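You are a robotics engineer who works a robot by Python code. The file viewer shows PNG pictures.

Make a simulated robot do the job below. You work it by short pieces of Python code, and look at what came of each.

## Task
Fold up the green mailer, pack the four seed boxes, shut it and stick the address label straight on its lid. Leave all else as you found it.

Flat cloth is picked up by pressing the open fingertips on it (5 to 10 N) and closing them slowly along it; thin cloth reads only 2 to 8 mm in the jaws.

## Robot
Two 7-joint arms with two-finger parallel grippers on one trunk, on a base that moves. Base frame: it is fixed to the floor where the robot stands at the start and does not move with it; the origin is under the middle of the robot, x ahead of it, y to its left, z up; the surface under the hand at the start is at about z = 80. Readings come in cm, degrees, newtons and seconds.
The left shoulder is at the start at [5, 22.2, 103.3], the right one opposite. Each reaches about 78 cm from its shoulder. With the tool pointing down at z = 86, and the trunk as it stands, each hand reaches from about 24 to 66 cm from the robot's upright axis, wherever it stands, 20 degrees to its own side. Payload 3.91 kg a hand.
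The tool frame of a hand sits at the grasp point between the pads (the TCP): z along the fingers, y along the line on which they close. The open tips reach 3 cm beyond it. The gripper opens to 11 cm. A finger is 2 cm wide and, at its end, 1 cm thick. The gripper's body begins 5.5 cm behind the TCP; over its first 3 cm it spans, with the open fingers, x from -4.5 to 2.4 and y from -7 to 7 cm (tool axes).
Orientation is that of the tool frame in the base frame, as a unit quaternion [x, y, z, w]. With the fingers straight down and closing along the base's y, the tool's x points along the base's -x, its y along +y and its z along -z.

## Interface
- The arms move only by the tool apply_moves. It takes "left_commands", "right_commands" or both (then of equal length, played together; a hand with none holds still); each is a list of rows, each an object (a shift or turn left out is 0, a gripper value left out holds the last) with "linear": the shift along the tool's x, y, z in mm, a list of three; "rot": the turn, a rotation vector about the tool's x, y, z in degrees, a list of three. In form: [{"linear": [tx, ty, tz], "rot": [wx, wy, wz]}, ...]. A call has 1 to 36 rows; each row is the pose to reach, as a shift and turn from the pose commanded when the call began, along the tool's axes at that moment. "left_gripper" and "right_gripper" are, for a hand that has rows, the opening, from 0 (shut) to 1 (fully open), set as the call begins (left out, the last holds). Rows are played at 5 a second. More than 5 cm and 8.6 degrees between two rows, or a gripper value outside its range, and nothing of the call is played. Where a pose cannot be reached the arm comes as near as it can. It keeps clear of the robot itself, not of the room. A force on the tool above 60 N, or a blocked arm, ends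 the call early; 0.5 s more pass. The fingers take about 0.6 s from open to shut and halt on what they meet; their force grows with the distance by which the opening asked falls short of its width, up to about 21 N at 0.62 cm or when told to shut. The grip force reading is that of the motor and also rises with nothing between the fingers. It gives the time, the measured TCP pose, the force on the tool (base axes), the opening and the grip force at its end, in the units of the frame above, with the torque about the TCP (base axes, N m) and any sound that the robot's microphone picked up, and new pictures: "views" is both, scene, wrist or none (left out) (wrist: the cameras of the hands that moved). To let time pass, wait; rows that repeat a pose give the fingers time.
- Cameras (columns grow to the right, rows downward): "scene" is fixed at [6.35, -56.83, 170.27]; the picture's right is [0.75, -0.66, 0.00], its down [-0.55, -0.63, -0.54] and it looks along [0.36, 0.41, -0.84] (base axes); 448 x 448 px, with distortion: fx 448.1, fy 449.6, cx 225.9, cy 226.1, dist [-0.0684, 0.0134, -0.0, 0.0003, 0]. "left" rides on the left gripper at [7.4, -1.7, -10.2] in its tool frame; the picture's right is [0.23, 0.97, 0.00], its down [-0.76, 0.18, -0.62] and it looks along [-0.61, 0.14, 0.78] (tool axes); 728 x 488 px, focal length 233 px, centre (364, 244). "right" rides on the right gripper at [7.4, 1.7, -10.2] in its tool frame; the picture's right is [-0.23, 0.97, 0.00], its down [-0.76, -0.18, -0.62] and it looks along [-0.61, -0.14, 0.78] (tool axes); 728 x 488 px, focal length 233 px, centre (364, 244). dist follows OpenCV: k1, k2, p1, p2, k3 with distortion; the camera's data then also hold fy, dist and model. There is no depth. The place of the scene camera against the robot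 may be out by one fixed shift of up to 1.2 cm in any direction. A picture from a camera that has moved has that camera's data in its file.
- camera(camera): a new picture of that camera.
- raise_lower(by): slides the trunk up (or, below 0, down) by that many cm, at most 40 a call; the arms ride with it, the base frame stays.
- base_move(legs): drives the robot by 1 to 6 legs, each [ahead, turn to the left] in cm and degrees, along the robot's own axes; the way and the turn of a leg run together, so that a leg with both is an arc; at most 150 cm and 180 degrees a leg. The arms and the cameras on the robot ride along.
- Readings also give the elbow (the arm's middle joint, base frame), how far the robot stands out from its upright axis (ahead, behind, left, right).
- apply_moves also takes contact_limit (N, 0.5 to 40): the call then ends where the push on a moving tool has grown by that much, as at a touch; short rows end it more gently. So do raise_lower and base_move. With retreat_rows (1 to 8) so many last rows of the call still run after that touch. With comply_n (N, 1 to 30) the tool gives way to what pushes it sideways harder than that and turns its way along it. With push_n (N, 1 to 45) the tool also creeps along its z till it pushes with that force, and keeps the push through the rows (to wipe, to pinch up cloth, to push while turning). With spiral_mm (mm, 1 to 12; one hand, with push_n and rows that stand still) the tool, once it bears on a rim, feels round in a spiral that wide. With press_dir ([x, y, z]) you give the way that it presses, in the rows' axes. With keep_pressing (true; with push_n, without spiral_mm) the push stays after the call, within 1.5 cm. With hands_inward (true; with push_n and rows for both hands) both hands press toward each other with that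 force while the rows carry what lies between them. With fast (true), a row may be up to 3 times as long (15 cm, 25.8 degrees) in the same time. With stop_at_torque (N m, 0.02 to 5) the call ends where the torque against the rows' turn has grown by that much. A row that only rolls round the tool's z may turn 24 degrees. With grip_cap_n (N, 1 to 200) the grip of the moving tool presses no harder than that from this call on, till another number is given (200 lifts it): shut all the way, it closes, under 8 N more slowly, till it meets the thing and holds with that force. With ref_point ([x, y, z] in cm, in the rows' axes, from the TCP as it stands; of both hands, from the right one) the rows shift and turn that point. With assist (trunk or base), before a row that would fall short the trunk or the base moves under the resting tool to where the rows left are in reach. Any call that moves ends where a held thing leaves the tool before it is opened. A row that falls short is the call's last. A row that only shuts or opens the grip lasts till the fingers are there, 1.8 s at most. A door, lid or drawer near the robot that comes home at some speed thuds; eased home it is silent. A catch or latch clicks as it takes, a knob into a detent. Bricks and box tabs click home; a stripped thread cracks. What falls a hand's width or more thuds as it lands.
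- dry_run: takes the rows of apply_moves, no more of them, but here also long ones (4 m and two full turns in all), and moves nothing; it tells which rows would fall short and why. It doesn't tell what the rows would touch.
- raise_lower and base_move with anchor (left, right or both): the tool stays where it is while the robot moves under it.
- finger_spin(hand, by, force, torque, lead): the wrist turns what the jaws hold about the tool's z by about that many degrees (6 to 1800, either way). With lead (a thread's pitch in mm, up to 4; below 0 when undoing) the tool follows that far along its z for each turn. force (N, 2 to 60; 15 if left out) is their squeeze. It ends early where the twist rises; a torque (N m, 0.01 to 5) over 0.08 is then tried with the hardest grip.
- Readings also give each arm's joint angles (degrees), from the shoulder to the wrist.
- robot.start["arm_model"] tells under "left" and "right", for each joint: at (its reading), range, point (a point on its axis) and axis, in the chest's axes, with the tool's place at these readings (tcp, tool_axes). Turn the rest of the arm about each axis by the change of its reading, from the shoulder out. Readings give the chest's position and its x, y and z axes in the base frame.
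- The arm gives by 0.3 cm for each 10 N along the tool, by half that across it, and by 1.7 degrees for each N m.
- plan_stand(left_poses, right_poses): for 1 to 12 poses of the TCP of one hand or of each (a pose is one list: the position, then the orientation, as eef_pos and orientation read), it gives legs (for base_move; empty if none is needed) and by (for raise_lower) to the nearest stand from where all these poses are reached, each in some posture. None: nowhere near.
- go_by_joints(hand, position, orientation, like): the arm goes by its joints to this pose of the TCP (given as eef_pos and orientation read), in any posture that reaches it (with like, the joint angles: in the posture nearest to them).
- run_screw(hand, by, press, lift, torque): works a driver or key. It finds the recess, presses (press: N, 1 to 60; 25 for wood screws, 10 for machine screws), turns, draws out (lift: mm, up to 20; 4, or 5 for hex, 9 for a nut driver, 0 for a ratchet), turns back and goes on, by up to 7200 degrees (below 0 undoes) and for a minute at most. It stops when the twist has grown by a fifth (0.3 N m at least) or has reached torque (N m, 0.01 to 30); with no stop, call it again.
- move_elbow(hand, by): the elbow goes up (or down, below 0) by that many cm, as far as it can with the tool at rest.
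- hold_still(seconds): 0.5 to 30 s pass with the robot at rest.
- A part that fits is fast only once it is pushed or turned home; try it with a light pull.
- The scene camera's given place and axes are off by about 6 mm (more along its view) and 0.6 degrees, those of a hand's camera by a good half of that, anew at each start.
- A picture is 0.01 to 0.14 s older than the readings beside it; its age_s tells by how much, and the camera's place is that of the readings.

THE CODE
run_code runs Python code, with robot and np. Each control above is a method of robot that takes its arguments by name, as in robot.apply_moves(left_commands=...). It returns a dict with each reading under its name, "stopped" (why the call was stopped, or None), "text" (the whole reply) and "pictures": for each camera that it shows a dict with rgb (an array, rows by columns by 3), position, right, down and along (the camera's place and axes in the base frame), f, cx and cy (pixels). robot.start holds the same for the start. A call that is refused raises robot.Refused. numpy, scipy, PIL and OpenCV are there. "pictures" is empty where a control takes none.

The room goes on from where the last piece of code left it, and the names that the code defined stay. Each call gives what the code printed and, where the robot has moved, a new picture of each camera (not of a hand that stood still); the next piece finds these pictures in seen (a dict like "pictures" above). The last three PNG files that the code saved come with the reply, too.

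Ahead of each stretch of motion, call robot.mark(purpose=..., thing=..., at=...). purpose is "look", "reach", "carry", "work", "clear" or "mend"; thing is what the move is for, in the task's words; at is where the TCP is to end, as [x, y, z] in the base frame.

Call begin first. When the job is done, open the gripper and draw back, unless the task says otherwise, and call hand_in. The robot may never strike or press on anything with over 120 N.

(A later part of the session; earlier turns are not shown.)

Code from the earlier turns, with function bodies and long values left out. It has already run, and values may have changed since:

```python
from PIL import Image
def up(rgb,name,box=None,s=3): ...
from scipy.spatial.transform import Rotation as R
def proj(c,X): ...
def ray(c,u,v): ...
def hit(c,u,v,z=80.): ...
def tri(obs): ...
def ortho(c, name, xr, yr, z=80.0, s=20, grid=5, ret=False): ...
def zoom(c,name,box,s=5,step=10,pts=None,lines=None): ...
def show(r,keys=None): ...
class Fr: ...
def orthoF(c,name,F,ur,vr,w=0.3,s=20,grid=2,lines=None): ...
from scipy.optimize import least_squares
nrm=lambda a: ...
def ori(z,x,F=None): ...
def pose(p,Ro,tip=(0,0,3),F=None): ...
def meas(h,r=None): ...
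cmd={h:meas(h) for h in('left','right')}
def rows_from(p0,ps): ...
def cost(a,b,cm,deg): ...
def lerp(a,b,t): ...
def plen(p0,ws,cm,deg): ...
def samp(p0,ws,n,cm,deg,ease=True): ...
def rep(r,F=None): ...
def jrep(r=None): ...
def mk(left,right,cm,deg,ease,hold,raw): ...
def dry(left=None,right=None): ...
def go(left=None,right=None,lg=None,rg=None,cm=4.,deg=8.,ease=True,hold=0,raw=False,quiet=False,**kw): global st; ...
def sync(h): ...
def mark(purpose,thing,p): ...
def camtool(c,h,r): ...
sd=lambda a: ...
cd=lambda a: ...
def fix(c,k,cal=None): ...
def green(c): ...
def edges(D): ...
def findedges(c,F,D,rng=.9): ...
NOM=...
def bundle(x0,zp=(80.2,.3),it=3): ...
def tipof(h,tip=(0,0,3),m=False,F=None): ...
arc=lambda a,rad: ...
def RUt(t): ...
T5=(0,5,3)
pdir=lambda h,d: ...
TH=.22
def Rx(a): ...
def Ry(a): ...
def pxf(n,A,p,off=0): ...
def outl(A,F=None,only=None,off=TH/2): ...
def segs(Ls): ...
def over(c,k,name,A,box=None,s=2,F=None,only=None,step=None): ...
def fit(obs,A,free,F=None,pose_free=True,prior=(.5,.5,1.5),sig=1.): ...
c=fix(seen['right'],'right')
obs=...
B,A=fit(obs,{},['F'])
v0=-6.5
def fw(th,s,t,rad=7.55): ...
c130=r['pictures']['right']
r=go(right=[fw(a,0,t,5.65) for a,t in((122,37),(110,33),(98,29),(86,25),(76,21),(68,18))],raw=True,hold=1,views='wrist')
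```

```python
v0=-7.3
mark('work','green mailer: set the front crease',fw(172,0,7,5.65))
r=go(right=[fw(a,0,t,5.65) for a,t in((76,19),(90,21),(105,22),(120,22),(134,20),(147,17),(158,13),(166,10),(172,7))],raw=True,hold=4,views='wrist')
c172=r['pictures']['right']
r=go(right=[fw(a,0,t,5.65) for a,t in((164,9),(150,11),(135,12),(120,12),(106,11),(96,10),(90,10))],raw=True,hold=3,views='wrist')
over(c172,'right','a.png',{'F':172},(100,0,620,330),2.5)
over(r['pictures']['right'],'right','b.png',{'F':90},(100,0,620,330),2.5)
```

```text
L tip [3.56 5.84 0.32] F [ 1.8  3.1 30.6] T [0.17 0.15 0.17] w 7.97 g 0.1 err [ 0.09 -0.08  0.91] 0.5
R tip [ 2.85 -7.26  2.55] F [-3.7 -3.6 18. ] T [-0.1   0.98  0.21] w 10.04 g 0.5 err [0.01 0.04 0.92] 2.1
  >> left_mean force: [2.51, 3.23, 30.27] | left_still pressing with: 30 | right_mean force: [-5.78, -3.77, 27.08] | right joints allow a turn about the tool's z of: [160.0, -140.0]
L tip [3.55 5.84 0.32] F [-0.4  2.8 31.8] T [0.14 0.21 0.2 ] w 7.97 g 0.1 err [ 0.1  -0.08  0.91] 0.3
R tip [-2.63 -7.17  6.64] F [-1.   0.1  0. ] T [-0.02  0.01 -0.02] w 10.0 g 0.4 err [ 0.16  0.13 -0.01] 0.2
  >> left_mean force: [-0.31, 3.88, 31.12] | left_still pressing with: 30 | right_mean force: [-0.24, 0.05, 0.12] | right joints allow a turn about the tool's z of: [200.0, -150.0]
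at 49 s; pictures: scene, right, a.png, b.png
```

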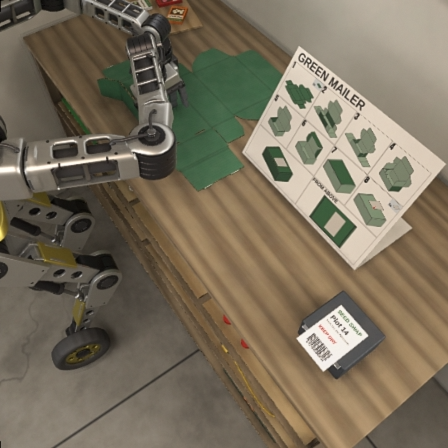

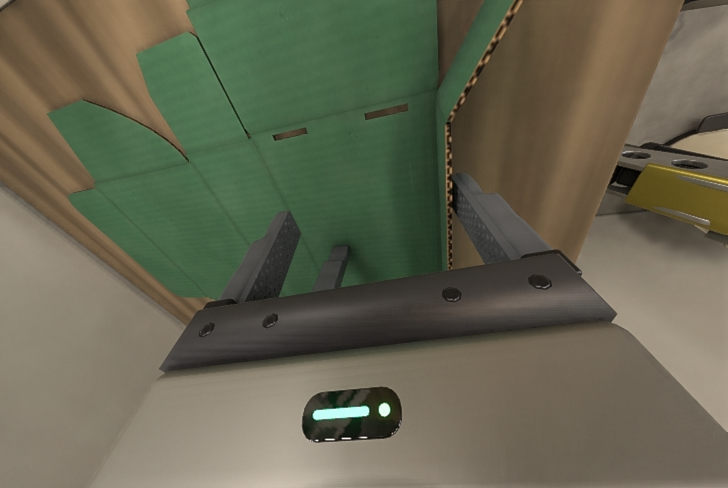

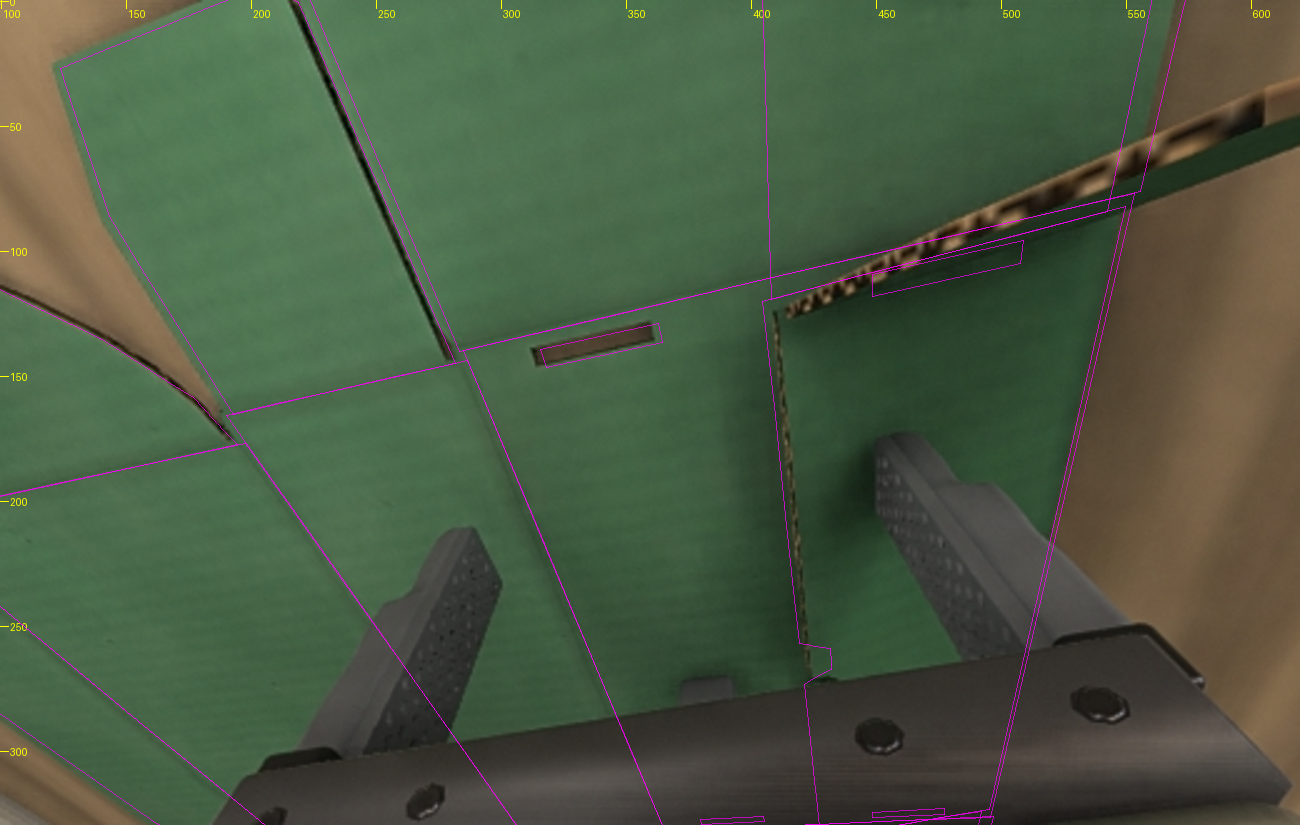

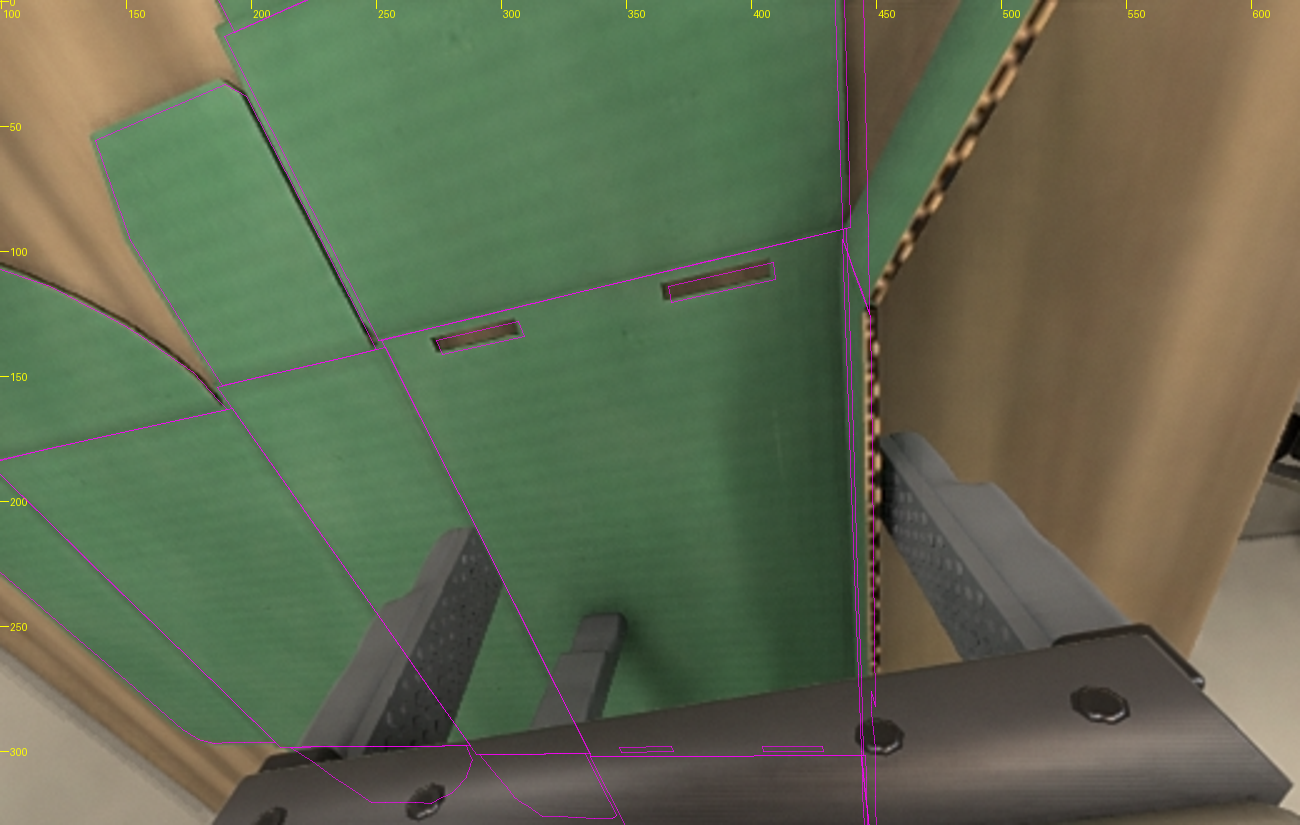

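```python
c=fix(c172,'right')
obs=[(c,(335.8,137),'base',(4.05,-11.17)),(c,(192,175),'K',(15.3,-10.75)),(c,(409,125),'F',(-15.25,-11.55),0),(c,(423,265),'F',[(-15.25,-1),(-15.25,-8)],0),(c,(605,43),'eFR',(-14.7,-16.3),0),(c,(500,87),'eFR',[(-14.7,-16.3),(-15.05,-11.55)],0)]
_,A1=fit(obs,{'F':165,'eFR':-80},['F','eFR'])
c=fix(seen['right'],'right')
obs=[(c,(290,133.3),'base',(4.05,-11.17)),(c,(386.3,111.5),'base',(-4.05,-11.17)),(c,(188,161),'K',(15.3,-10.75)),(c,(447.5,122),'F',(-15.25,-11.55),0),(c,(449,265),'F',[(-15.25,-1),(-15.25,-8)],0),(c,(517,2),'eFR',[(-14.7,-16.3),(-15.05,-11.55)],0)]
B,A=fit(obs,{'F':90,'eFR':-25},['F','eFR'])
A['eFL']=A['eFR']
over(seen['scene'],'scene','a.png',A,(80,30,300,200),6)
over(robot.camera(camera='left')['pictures']['left'],'left','b.png',A,(0,0,728,340),2)
```

```text
fit [55.12 25.83 80.  ] -5.24 d [ 0.23 -0.39  0.  ] {'F': np.float64(140.5), 'eFR': np.float64(-68.1)} res [-3.7 -3.  -0.5  0.2 30.8 -0.2 22.  -1.1 -0.3 -6.9]
fit [55.04 26.08 80.  ] -6.24 d [ 0.13 -0.16  0.  ] {'F': np.float64(90.1), 'eFR': np.float64(-35.6)} res [-0.6 -0.2 -0.3 -0.6  2.1 -0.2  0.1  0.4 -0.   0. ]
at 49 s; pictures: a.png, b.png
```

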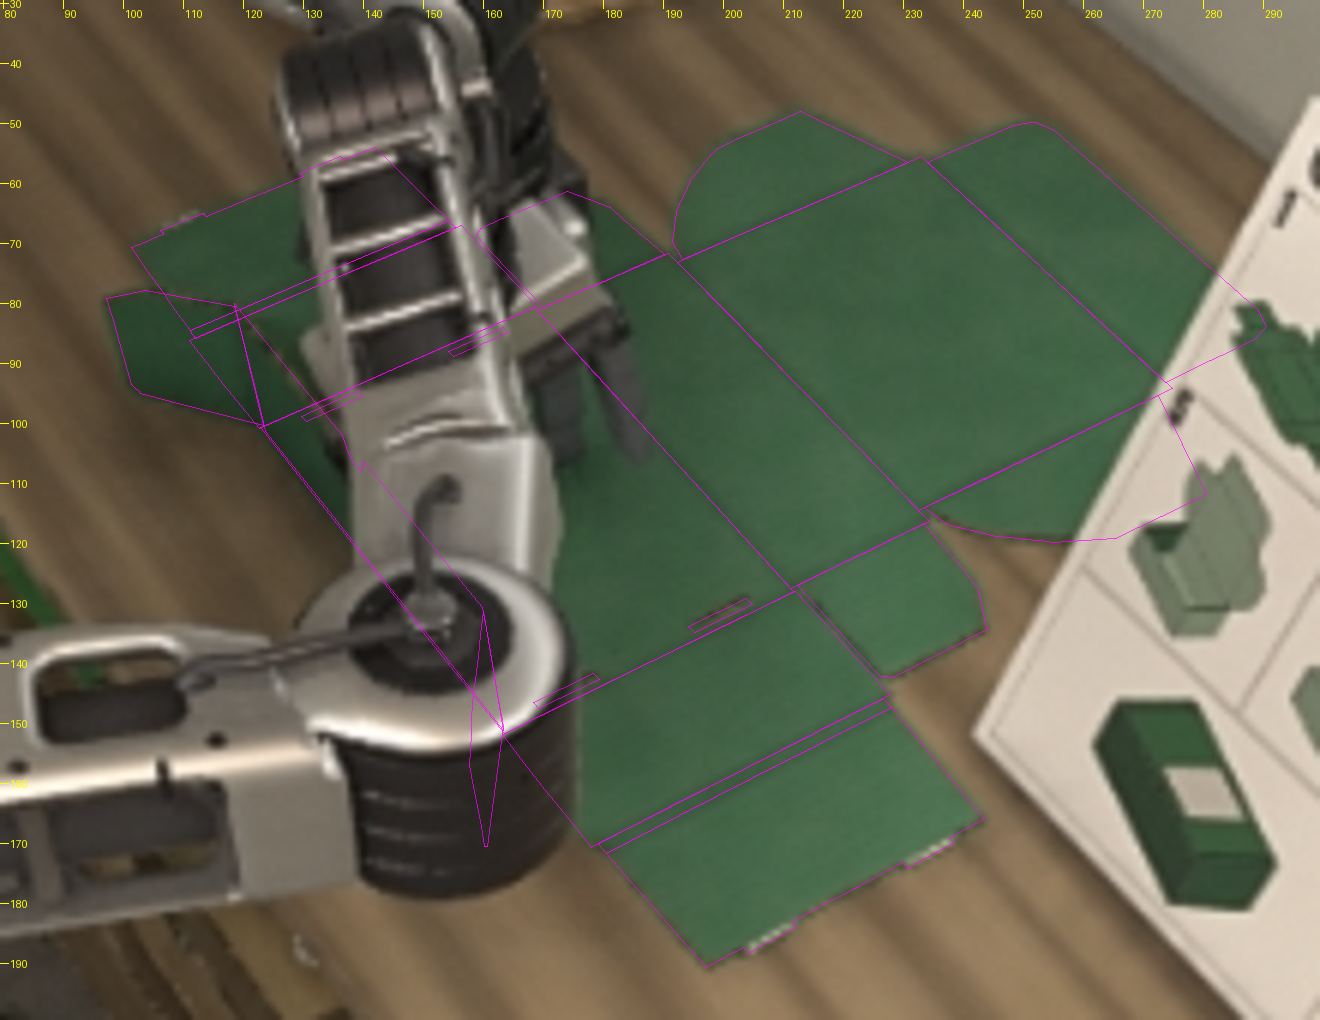

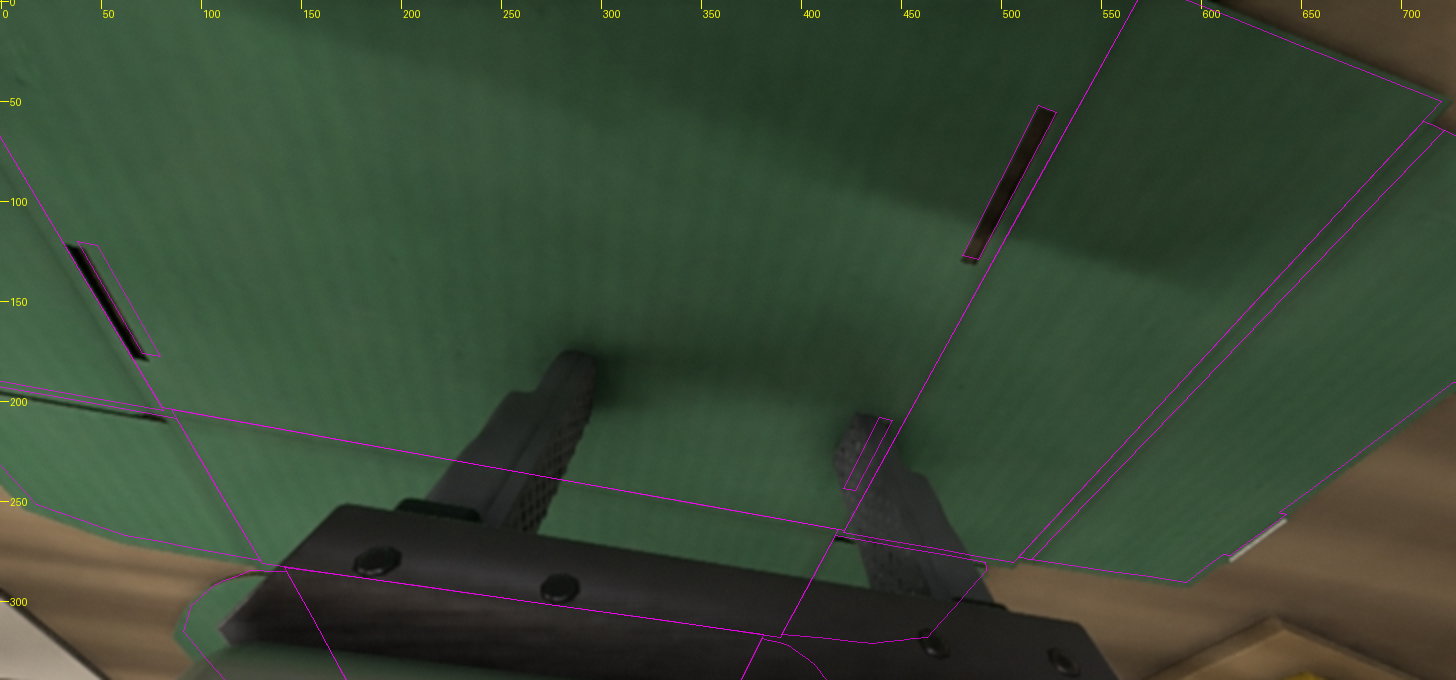

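```python
ct=fix(NOM['right'],'right')
for uv in [(458.3,173),(465,171.5),(470,170.5),(476,172),(481,177),(493,190.5),(500,190.5),(507,191),(513,195),(527,210),(540,219),(568,246)]:
    d=ray(ct,*uv); p=ct['position']+d*(1-ct['position'][0])/d[0]; print(uv,'thick',round(p[1]-5.62,2),'from tip',round(3-p[2],2))
def earpath(phis,s=-1,rad=5.2,w=1.3,th=1.35):
    out=[]
    for ph in phis:
        e=np.array([sd(ph),s*cd(ph)]); n=np.array([-cd(ph),s*sd(ph)])
        ctr=np.array([-7.6,s*11.55])+rad*e+n*(.12+abs(n[0])*th/2+abs(n[1])*1.)
        out.append([ctr[0]+th/2,ctr[1],w])
    return out
print(np.round(earpath([-40,-20,0,45,90,135,160]),2))
RU0=RUt(0)
dry(right=[pose(p,RU0,T5) for p in earpath([-40,0,45,90,135,160])])
DNt=lambda t,f=0,s=-1:ori([sd(f),-s*sd(t)*cd(f),-cd(t)*cd(f)],[-1,0,0])
dry(right=[pose([10.5,-19,0],DNt(1.5,4),(0,-5,3)),pose([10.5,-11.5,5.6],DNt(20,4),(0,-5,3)),pose([10.5,-6.2,2],DNt(15,4),(0,-5,3))])
```

```text
(458.3, 173) thick 0.0 from tip -0.01
(465, 171.5) thick 0.38 from tip -0.01
(470, 170.5) thick 0.66 from tip -0.0
(476, 172) thick 0.87 from tip 0.34
(481, 177) thick 0.88 from tip 1.04
(493, 190.5) thick 0.84 from tip 2.65
(500, 190.5) thick 1.12 from tip 2.78
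(507, 191) thick 1.36 from tip 2.95
(513, 195) thick 1.42 from tip 3.39
(527, 210) thick 1.36 from tip 4.71
(540, 219) thick 1.47 from tip 5.44
(568, 246) thick 1.45 from tip 7.11
[[-11.25 -14.71   1.3 ]
 [ -9.73 -16.06   1.3 ]
 [ -7.72 -16.75   1.3 ]
 [ -4.17 -16.15   1.3 ]
 [ -1.72 -12.67   1.3 ]
 [ -2.33  -8.8    1.3 ]
 [ -4.12  -7.04   1.3 ]]
DRY every row is in reach
DRY every row is in reach
at 49 s; pictures: scene
```

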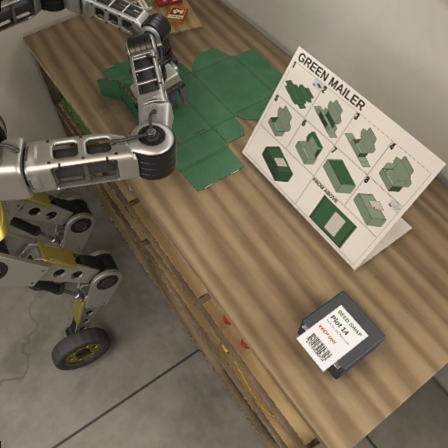

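```python
ph=[-48,-30,-10,10,30,50,70,90,108,124,138,150,158,164]
E=earpath(ph,th=1.45)
mark('work','green mailer: right front ear',pose(E[-1],RU0,T5))
ws=[pose([-9.3,-8.6,4.2],RUt(6),T5),pose([-11.2,-11.3,2.2],RUt(2),T5)]+[pose(p,RU0,T5) for p in E]
r=go(right=ws,cm=1.7,deg=5,hold=1,views='wrist')
ce=r['pictures']['right']
over(ce,'right','a.png',{'F':90,'eFR':160,'eFL':-35},(200,0,620,330),3,only=['base','F','eFR'])
```

```text
L tip [3.42 5.99 0.32] F [-1.2  4.9 30.2] T [0.11 0.2  0.16] w 7.97 g 0.1 err [ 0.1  -0.09  0.91] 0.3
R tip [ 0.75 -6.79  1.2 ] F [ 0.6 -0.3 -1.2] T [-0.03 -0.04  0.03] w 9.97 g 0.1 err [ 0.15  0.06 -0.1 ] 0.3
  >> left_still pressing with: 30 | right joints allow a turn about the tool's z of: [160.0, -130.0]
at 53 s; pictures: scene, right, a.png
```

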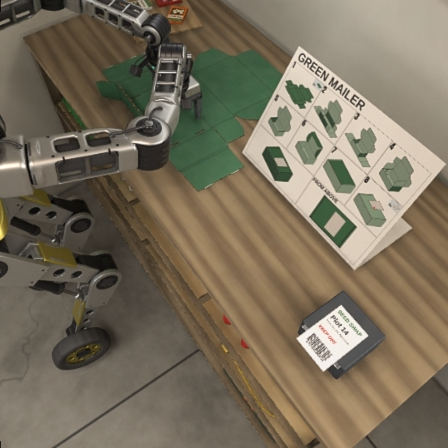

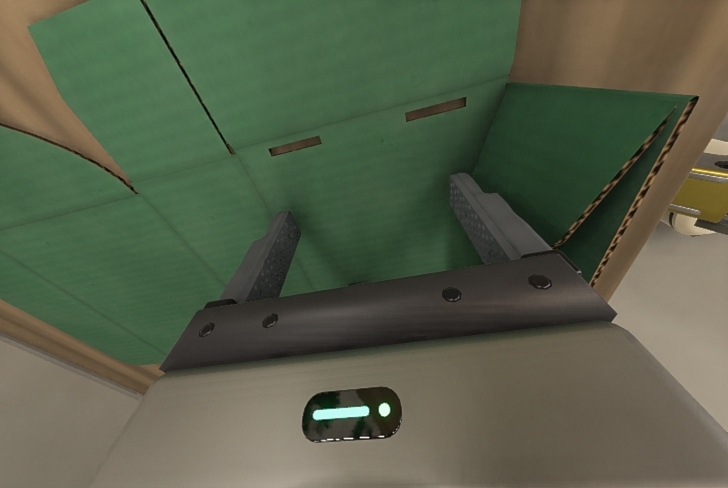

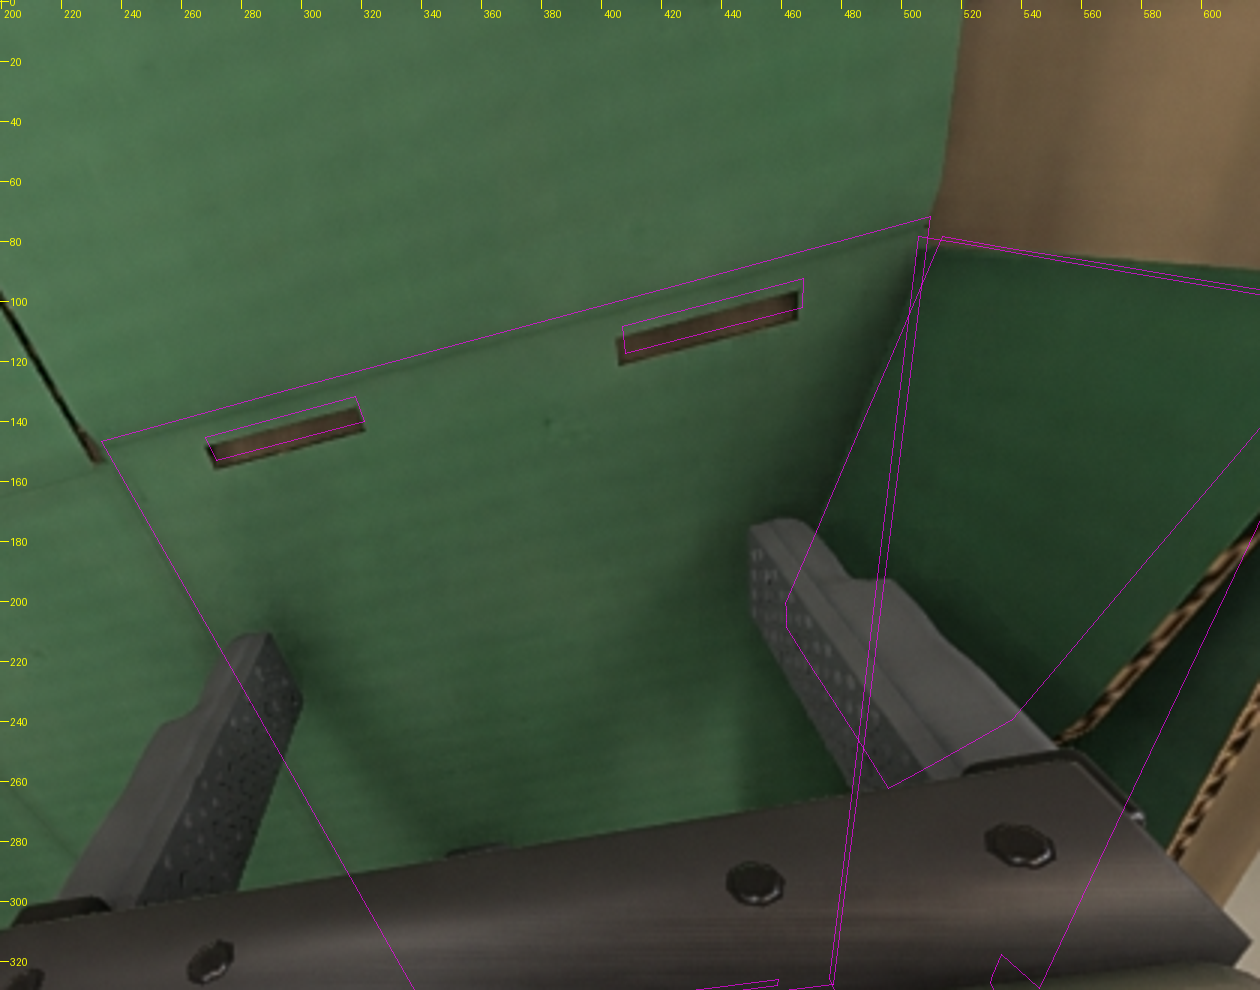

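```python
c=fix(ce,'right')
obs=[(c,(294.7,145.3),'base',(4.05,-11.17)),(c,(435.5,108.5),'base',(-4.05,-11.17)),(c,(696,98),'F',(-15.25,-11.55),0),(c,(596,281),'F',[(-15.25,-1),(-15.25,-8)],0),(c,(562,240),'eFR',[(-14.7,-16.3),(-15.05,-11.55)],0),(c,(630,165),'eFR',[(-14.7,-16.3),(-15.05,-11.55)],0)]
B1,A1=fit(obs,{'F':80,'eFR':160},['F','eFR'])
```

```text
fit [55.1  26.23 80.  ] -6.18 d [0.04 0.16 0.  ] {'F': np.float64(82.3), 'eFR': np.float64(160.5)} res [-0.1  0.5  0.3  0.4  0.9  0.2 -2.6  0.4 -1.5]
at 53 s; pictures: none, as the robot has not moved
```

```python
B=Fr(55.07,26.17,-6.2,80.)
E=earpath([150,134,118,102],th=1.45)
ws=[pose([p[0],p[1],w],RU0,T5) for p,w in zip(E,(1.4,2.2,3.6,5.5))]
ws+=[pose([-.3,-13.2,8.5],ori([0,0,-1],[-.15,-1,0]),T5)]
Rk=DNt(3.5,4); TK=(0,-2.5,3)
pe=pose([11.2,-19.3,1.0],Rk,TK)
ws+=[pose([8.5,-15.5,7],ori([0,0,-1],[-1,-.7,0])),pose([11.2,-19.3,3],DNt(3,4)*R.from_euler('z',-6,degrees=True),TK),pe]
mark('reach','green mailer: right back ear',pe)
dry(right=ws)
r=go(right=ws[:5],cm=2.5,quiet=True,ease=False)
r=go(right=ws[5:],rg=5,views='wrist'); jrep()
over(r['pictures']['right'],'right','a.png',{'F':90,'eFR':85,'eFL':-35},(100,0,728,330),2.4)
```

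```text
DRY every row is in reach
L tip [3.41 5.9  0.32] F [-0.6  4.4 29.7] T [0.11 0.11 0.15] w 7.97 g 0.0 err [ 0.1  -0.09  0.91] 0.3
R tip [ 11.42 -16.95   0.89] F [-0.2  0.3 -0.4] T [-0.02 -0.    0.  ] w 4.97 g 0.0 err [ 0.23 -0.14 -0.26] 0.4
  >> left_still pressing with: 30 | right joints allow a turn about the tool's z of: [150.0, -190.0]
left_joint angles [86.4, 21.5, -99.9, 73.9, -90.5, 78.1, -122.7]; left_elbow [44.54, 56.02, 108.1]; right_joint angles [80.2, 8.9, -83.0, 36.4, 81.6, -80.8, 22.8]; right_elbow [34.96, 0.82, 105.1]; chest position [5.96, 31.63, 110.06]; robot x, y, heading [6.22, 31.56, -10.8];
at 58 s; pictures: scene, right, a.png
```

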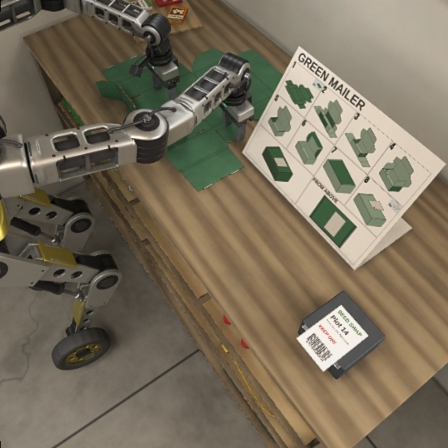

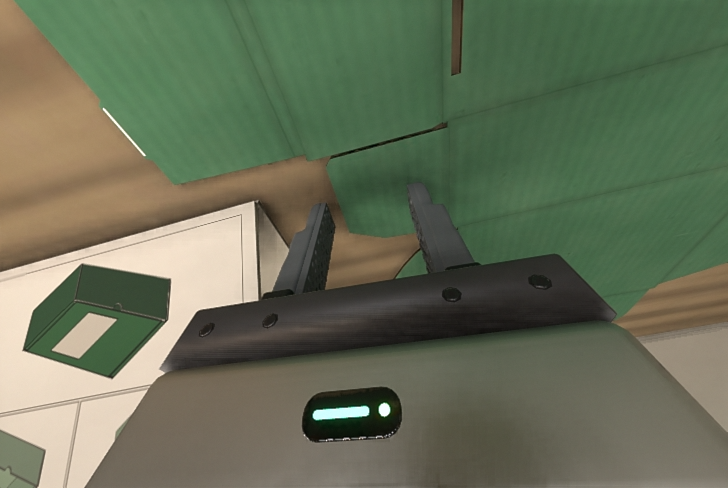

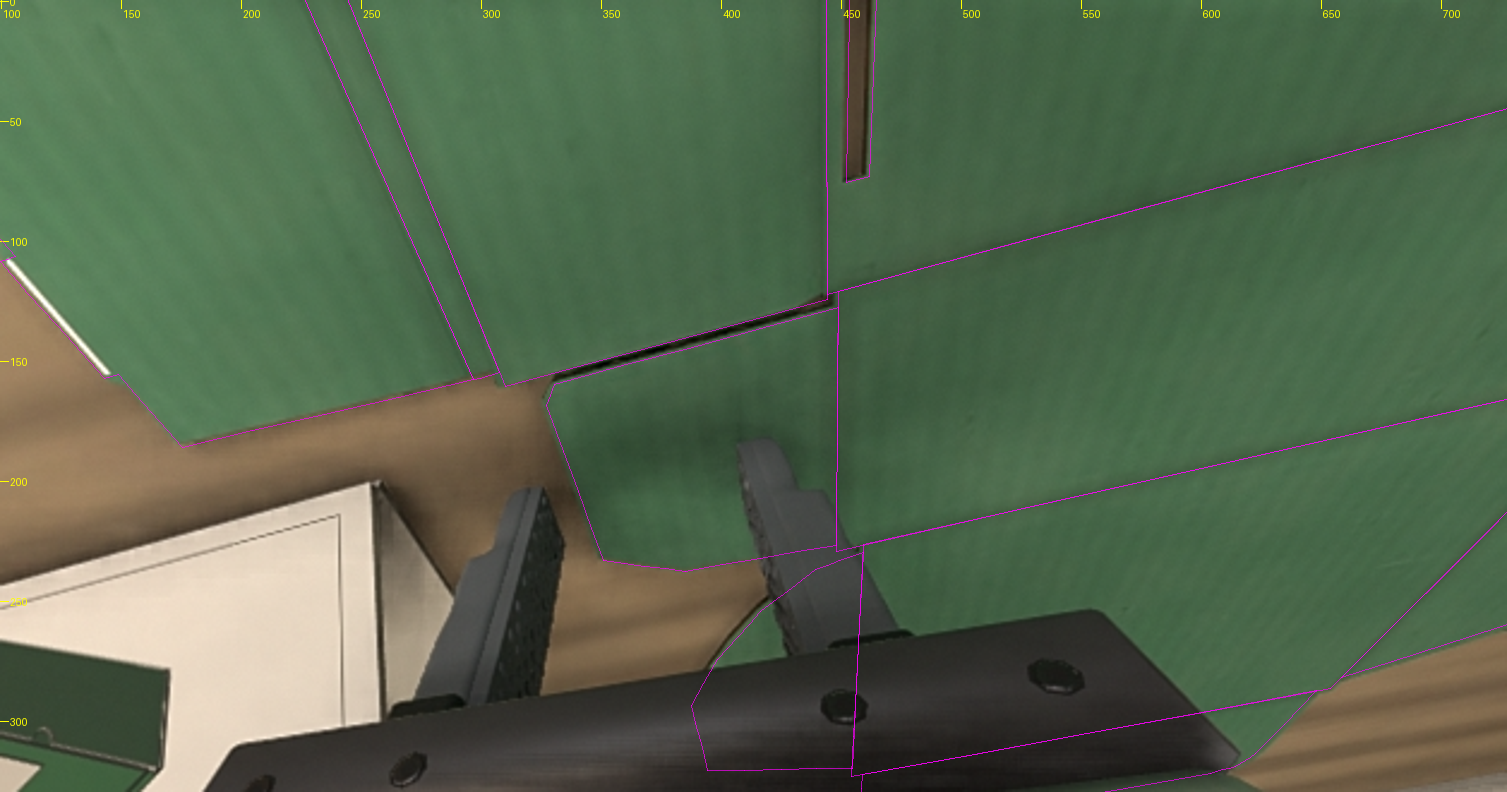

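```python
sync('right')
Rk=DNt(3.5,3)
mark('work','green mailer: right back ear',pose([11.2,-15.6,5.8],Rk,TK))
r=go(right=[pose([11.2,v,w],Rk,TK) for v,w in ((-19.25,.55),(-19.2,.3),(-19.1,.12),(-19.0,.0),(-18.9,-.06),(-18.75,-.06),(-18.62,-.06))],raw=True,hold=1)
print(tipof('right',TK,True))
r=go(right=[cmd['right']]*3,raw=True,push_n=5,press_dir=pdir('right',[0,1,0]),views='wrist')
print(tipof('right',TK,True))
zoom(r['pictures']['right'],'a.png',(290,150,450,270),8)
```

```text
L tip [3.41 5.9  0.32] F [-0.7  5.  30.1] T [0.1  0.17 0.16] w 7.97 g 0.0 err [ 0.1  -0.09  0.91] 0.3
R tip [ 11.19 -16.16   0.28] F [ 0.2 -4.7  1.5] T [-0.18  0.01  0.05] w 5.06 g 2.0 err [-0.01 -0.03  0.19] 0.4
  >> left_still pressing with: 30 | right joints allow a turn about the tool's z of: [150.0, -190.0]
[ 11.20112    -18.6593581    0.13709737]
L tip [3.41 5.9  0.32] F [ 0.3  4.4 30.6] T [0.15 0.15 0.1 ] w 7.97 g 0.0 err [ 0.1  -0.09  0.91] 0.3
R tip [ 11.2  -16.15   0.28] F [-0.2 -5.2  1.9] T [-0.21 -0.01 -0.05] w 5.11 g 2.9 err [-0.01 -0.08  0.06] 0.0
  >> left_mean force: [-0.34, 4.45, 29.87] | left_still pressing with: 30 | right_mean force: [0.02, -4.65, 1.62] | right joints allow a turn about the tool's z of: [150.0, -190.0]
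[ 11.21040989 -18.64449836   0.14171933]
at 61 s; pictures: scene, right, a.png
```

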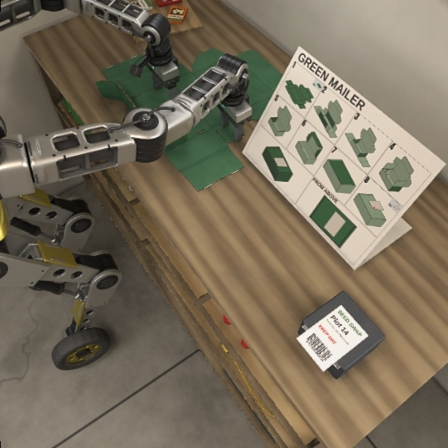

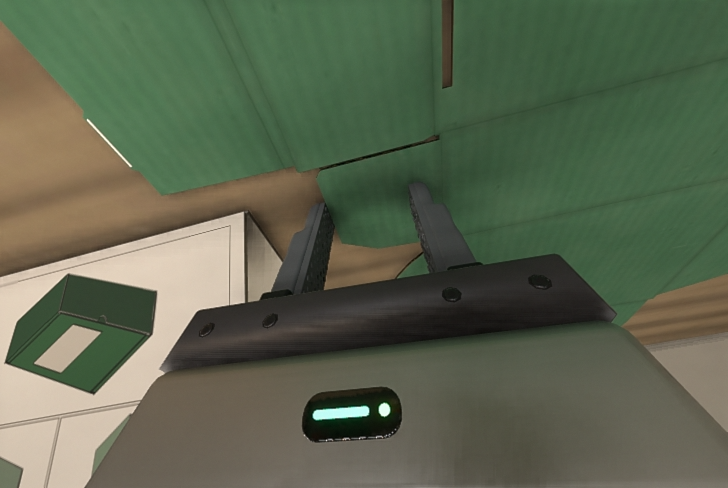

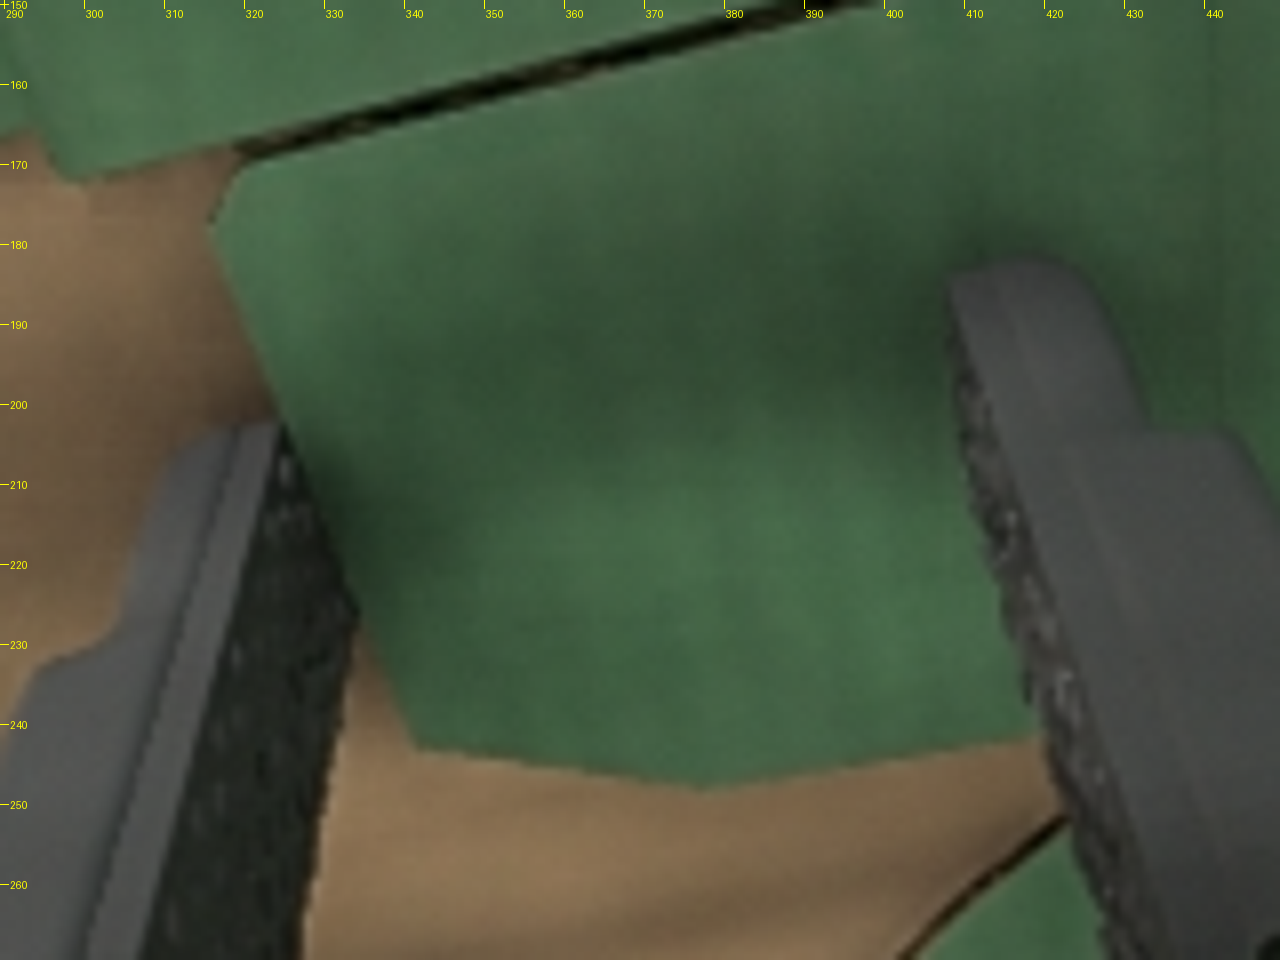

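```python
t0=tipof('right',TK); print(t0)
r=go(right=[pose(t0+[0,.05+7.1*(1-cd(a)),7.1*sd(a)],Rk,TK) for a in(1.5,4,8,13,19,25,31,37,43,49,54,58,60)],raw=True,push_n=5.5,press_dir=pdir('right',[0,1,0]),views='wrist')
print(tipof('right',TK,True))
zoom(r['pictures']['right'],'a.png',(270,100,470,290),6)
```

```text
[ 11.21588567 -18.5653395    0.08044439]
L tip [3.41 5.9  0.32] F [-0.8  3.9 29.9] T [0.14 0.16 0.12] w 7.97 g 0.0 err [ 0.1  -0.09  0.91] 0.3
R tip [ 11.16 -11.78   6.59] F [ 0.3  0.3 -0.3] T [0.03 0.02 0.03] w 4.95 g 0.0 err [0. 0. 0.] 0.0
  >> left_still pressing with: 30 | right joints allow a turn about the tool's z of: [140.0, -200.0]
[ 11.15985592 -14.27283494   6.41437638]
at 64 s; pictures: scene, right, a.png
```

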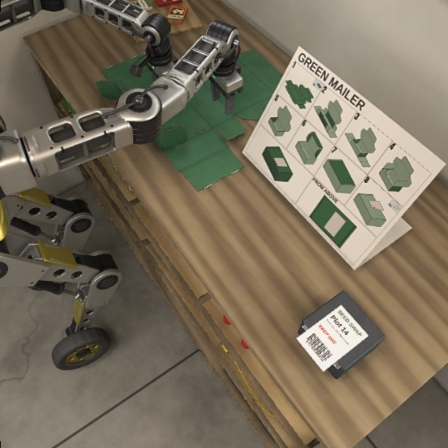

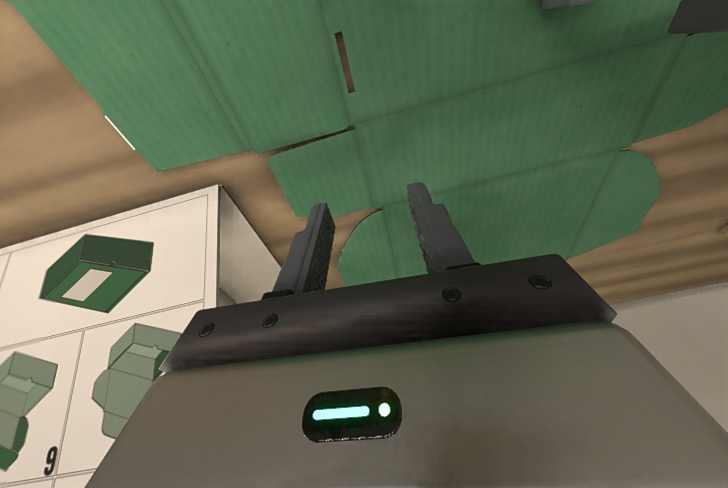

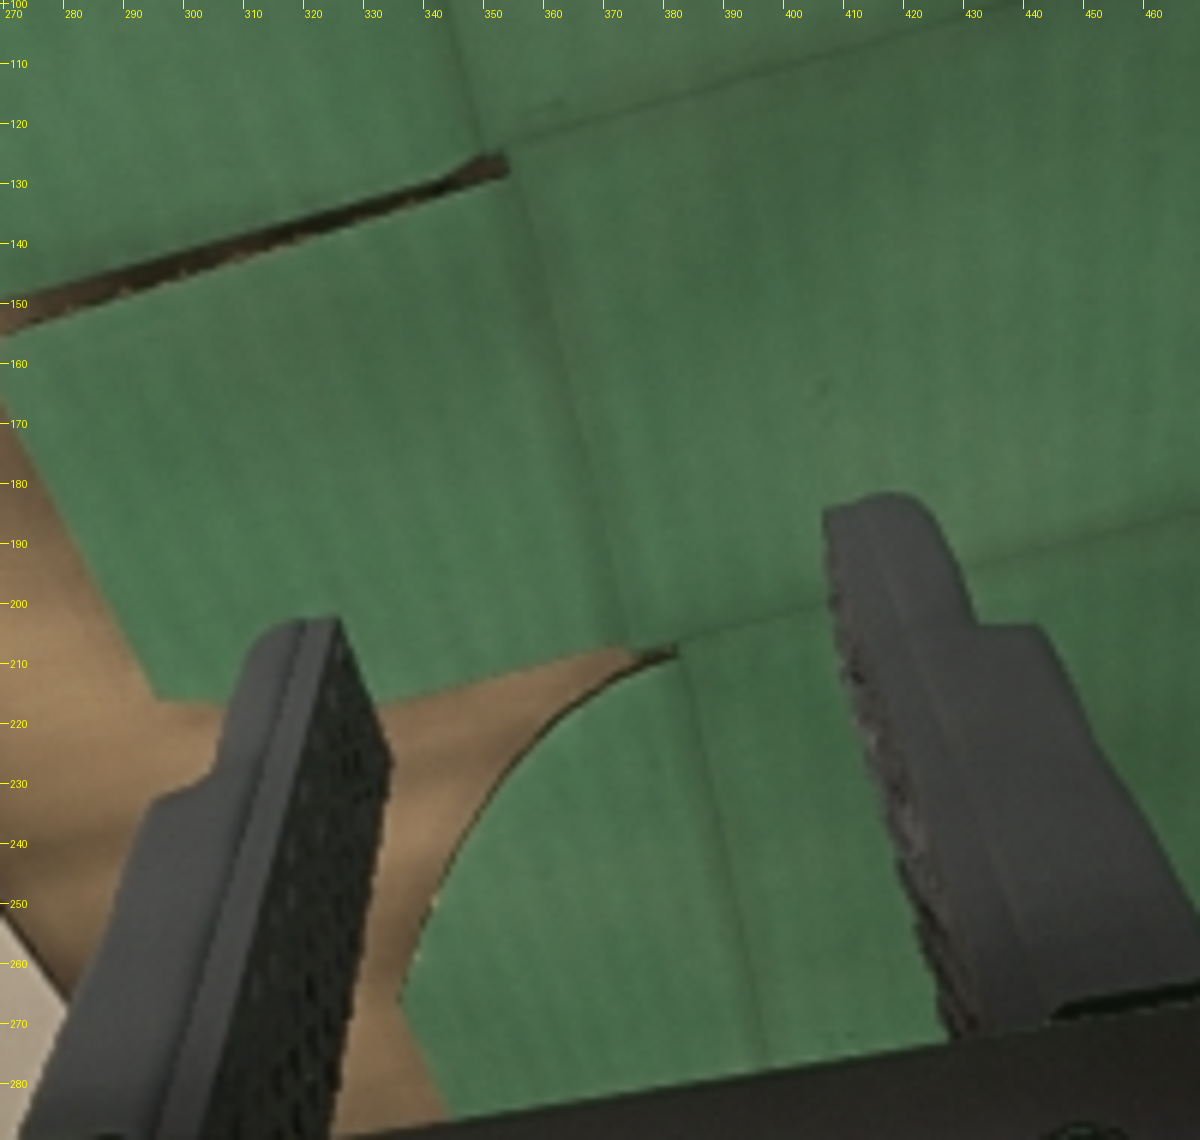

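```python
c=fix(seen['right'],'right')
obs=[(c,(345,62.5),'base',(4.05,-11.17)),(c,(382,208),'K',(15.35,-10.75)),(c,(295.7,216),'eKR',(13.55,-18.66)),(c,(269.5,166),'eKR',(8.4,-18.66)),(c,(160,170),'iR',(7.05,-27.6)),(c,(621,150.5),'K',(15.35,10.75))]
B1,A1=fit(obs,{'eKR':10},['eKR'])
A.update(eKR=A1['eKR'],eFR=85,F=88)
over(seen['scene'],'scene','a.png',A,(90,60,260,200),8,only=['F','eFR','eKR','eFL'])
```

```text
fit [55.19 26.25 80.  ] -6.49 d [0.11 0.1  0.  ] {'eKR': np.float64(7.9)} res [ 1.4  1.7  0.6 -0.8  0.8  0.8 -0.8 -3.1 -3.8  0.6 -0.5 -0.8]
at 64 s; pictures: a.png
```

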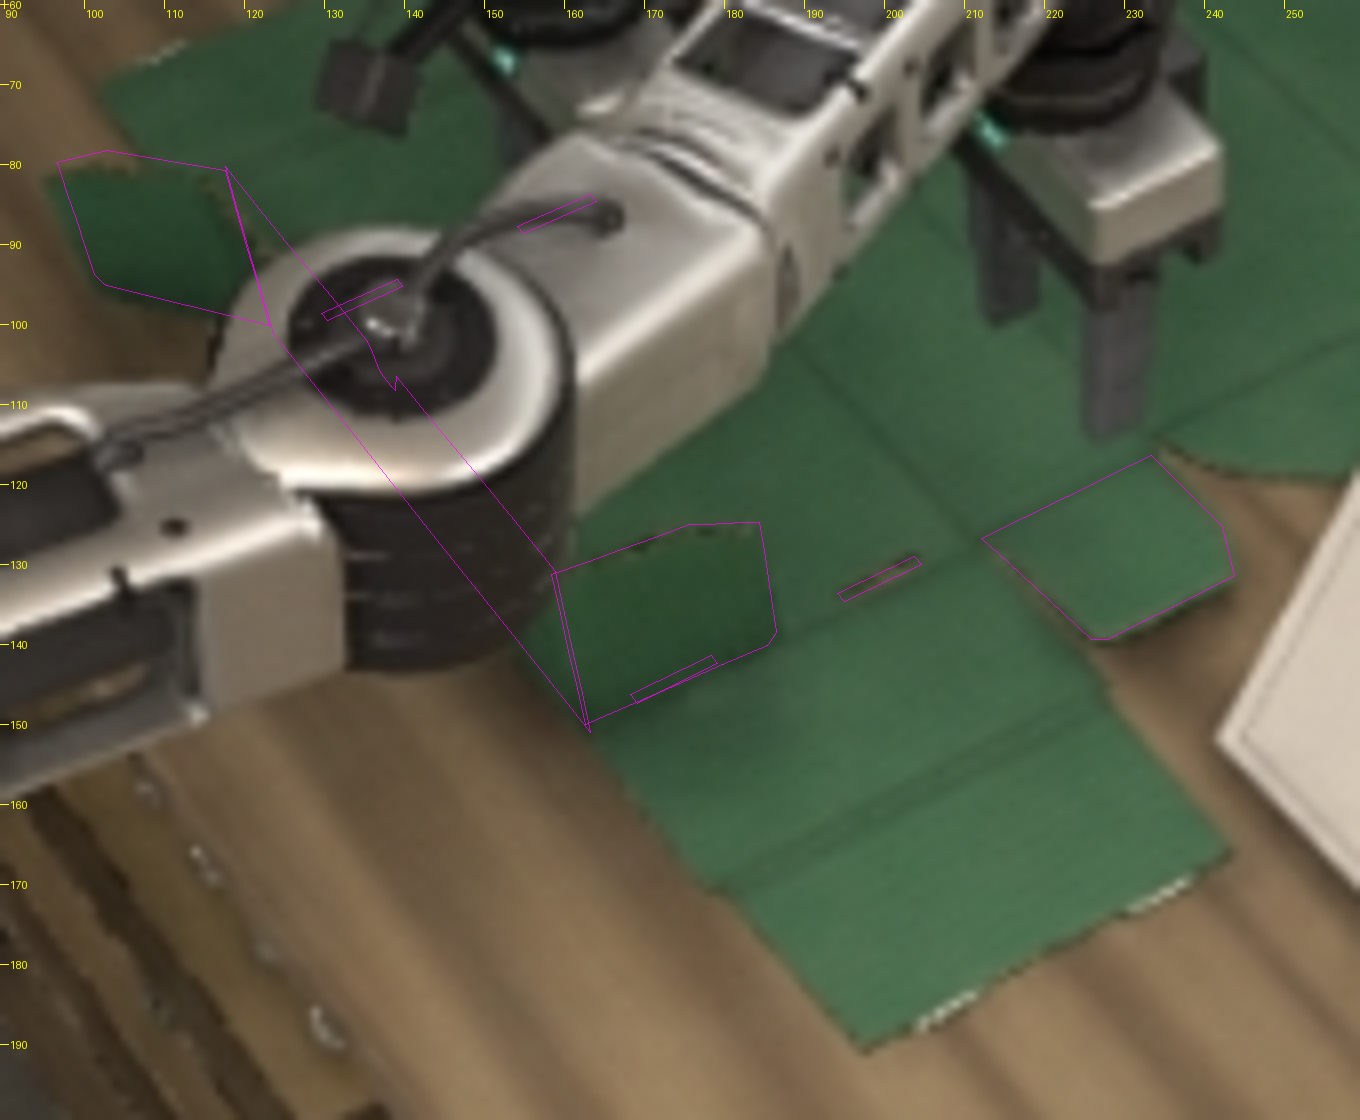

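```python
B=Fr(55.13,26.2,-6.3,80.)
def ek(th,s_,t,rad=7.0,s=-1,u=11.3,f=3,op=5): return pose([u,s*(11.55+rad*cd(th)+.11*sd(th)),.17+rad*sd(th)-.11*cd(th)],DNt(t,f,s),(0,s*op/2,3-s_))
ws=[pose([11.3,-17.6,5.0],DNt(7,3),TK),pose([11.3,-19.2,2.4],DNt(12,3),TK),pose([11.3,-19.2,.9],DNt(15,3),TK),pose([11.3,-18.9,.36],DNt(15,3),TK),ek(8,.68,15,7.15)]
fold=[ek(*a) for a in((9,.68,16),(12,.7,18),(16,.7,21),(21,.75,25),(27,.8,28),(33,.9,30),(40,1.1,30),(47,1.35,30),(54,1.6,30),(60,1.75,30))]+[ek(a,0,t,5.25) for a,t in((69,30),(80,30),(92,30),(104,29),(116,28),(128,27),(139,26),(149,25),(157,24),(163,23),(166,23))]
dry(right=ws+fold)
mark('work','green mailer: right back ear',fold[-1])
r=go(right=ws,cm=1.5,quiet=True)
r=go(right=fold,raw=True,hold=1,views='wrist')
ce=r['pictures']['right']
A.update(eKR=166); over(ce,'right','a.png',A,(150,0,600,330),3,only=['base','K','eKR'])
```

```text
DRY every row is in reach
L tip [3.35 5.86 0.32] F [-1.3  3.7 30.1] T [0.13 0.18 0.17] w 7.97 g 0.2 err [ 0.11 -0.1   0.91] 0.3
R tip [11.24 -4.17  2.39] F [-0.8 -0.4  0.4] T [0.01 0.04 0.01] w 4.95 g 0.0 err [-0.06  0.03 -0.13] 0.3
  >> left_still pressing with: 30 | right joints allow a turn about the tool's z of: [150.0, -190.0]
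at 70 s; pictures: scene, right, a.png
```

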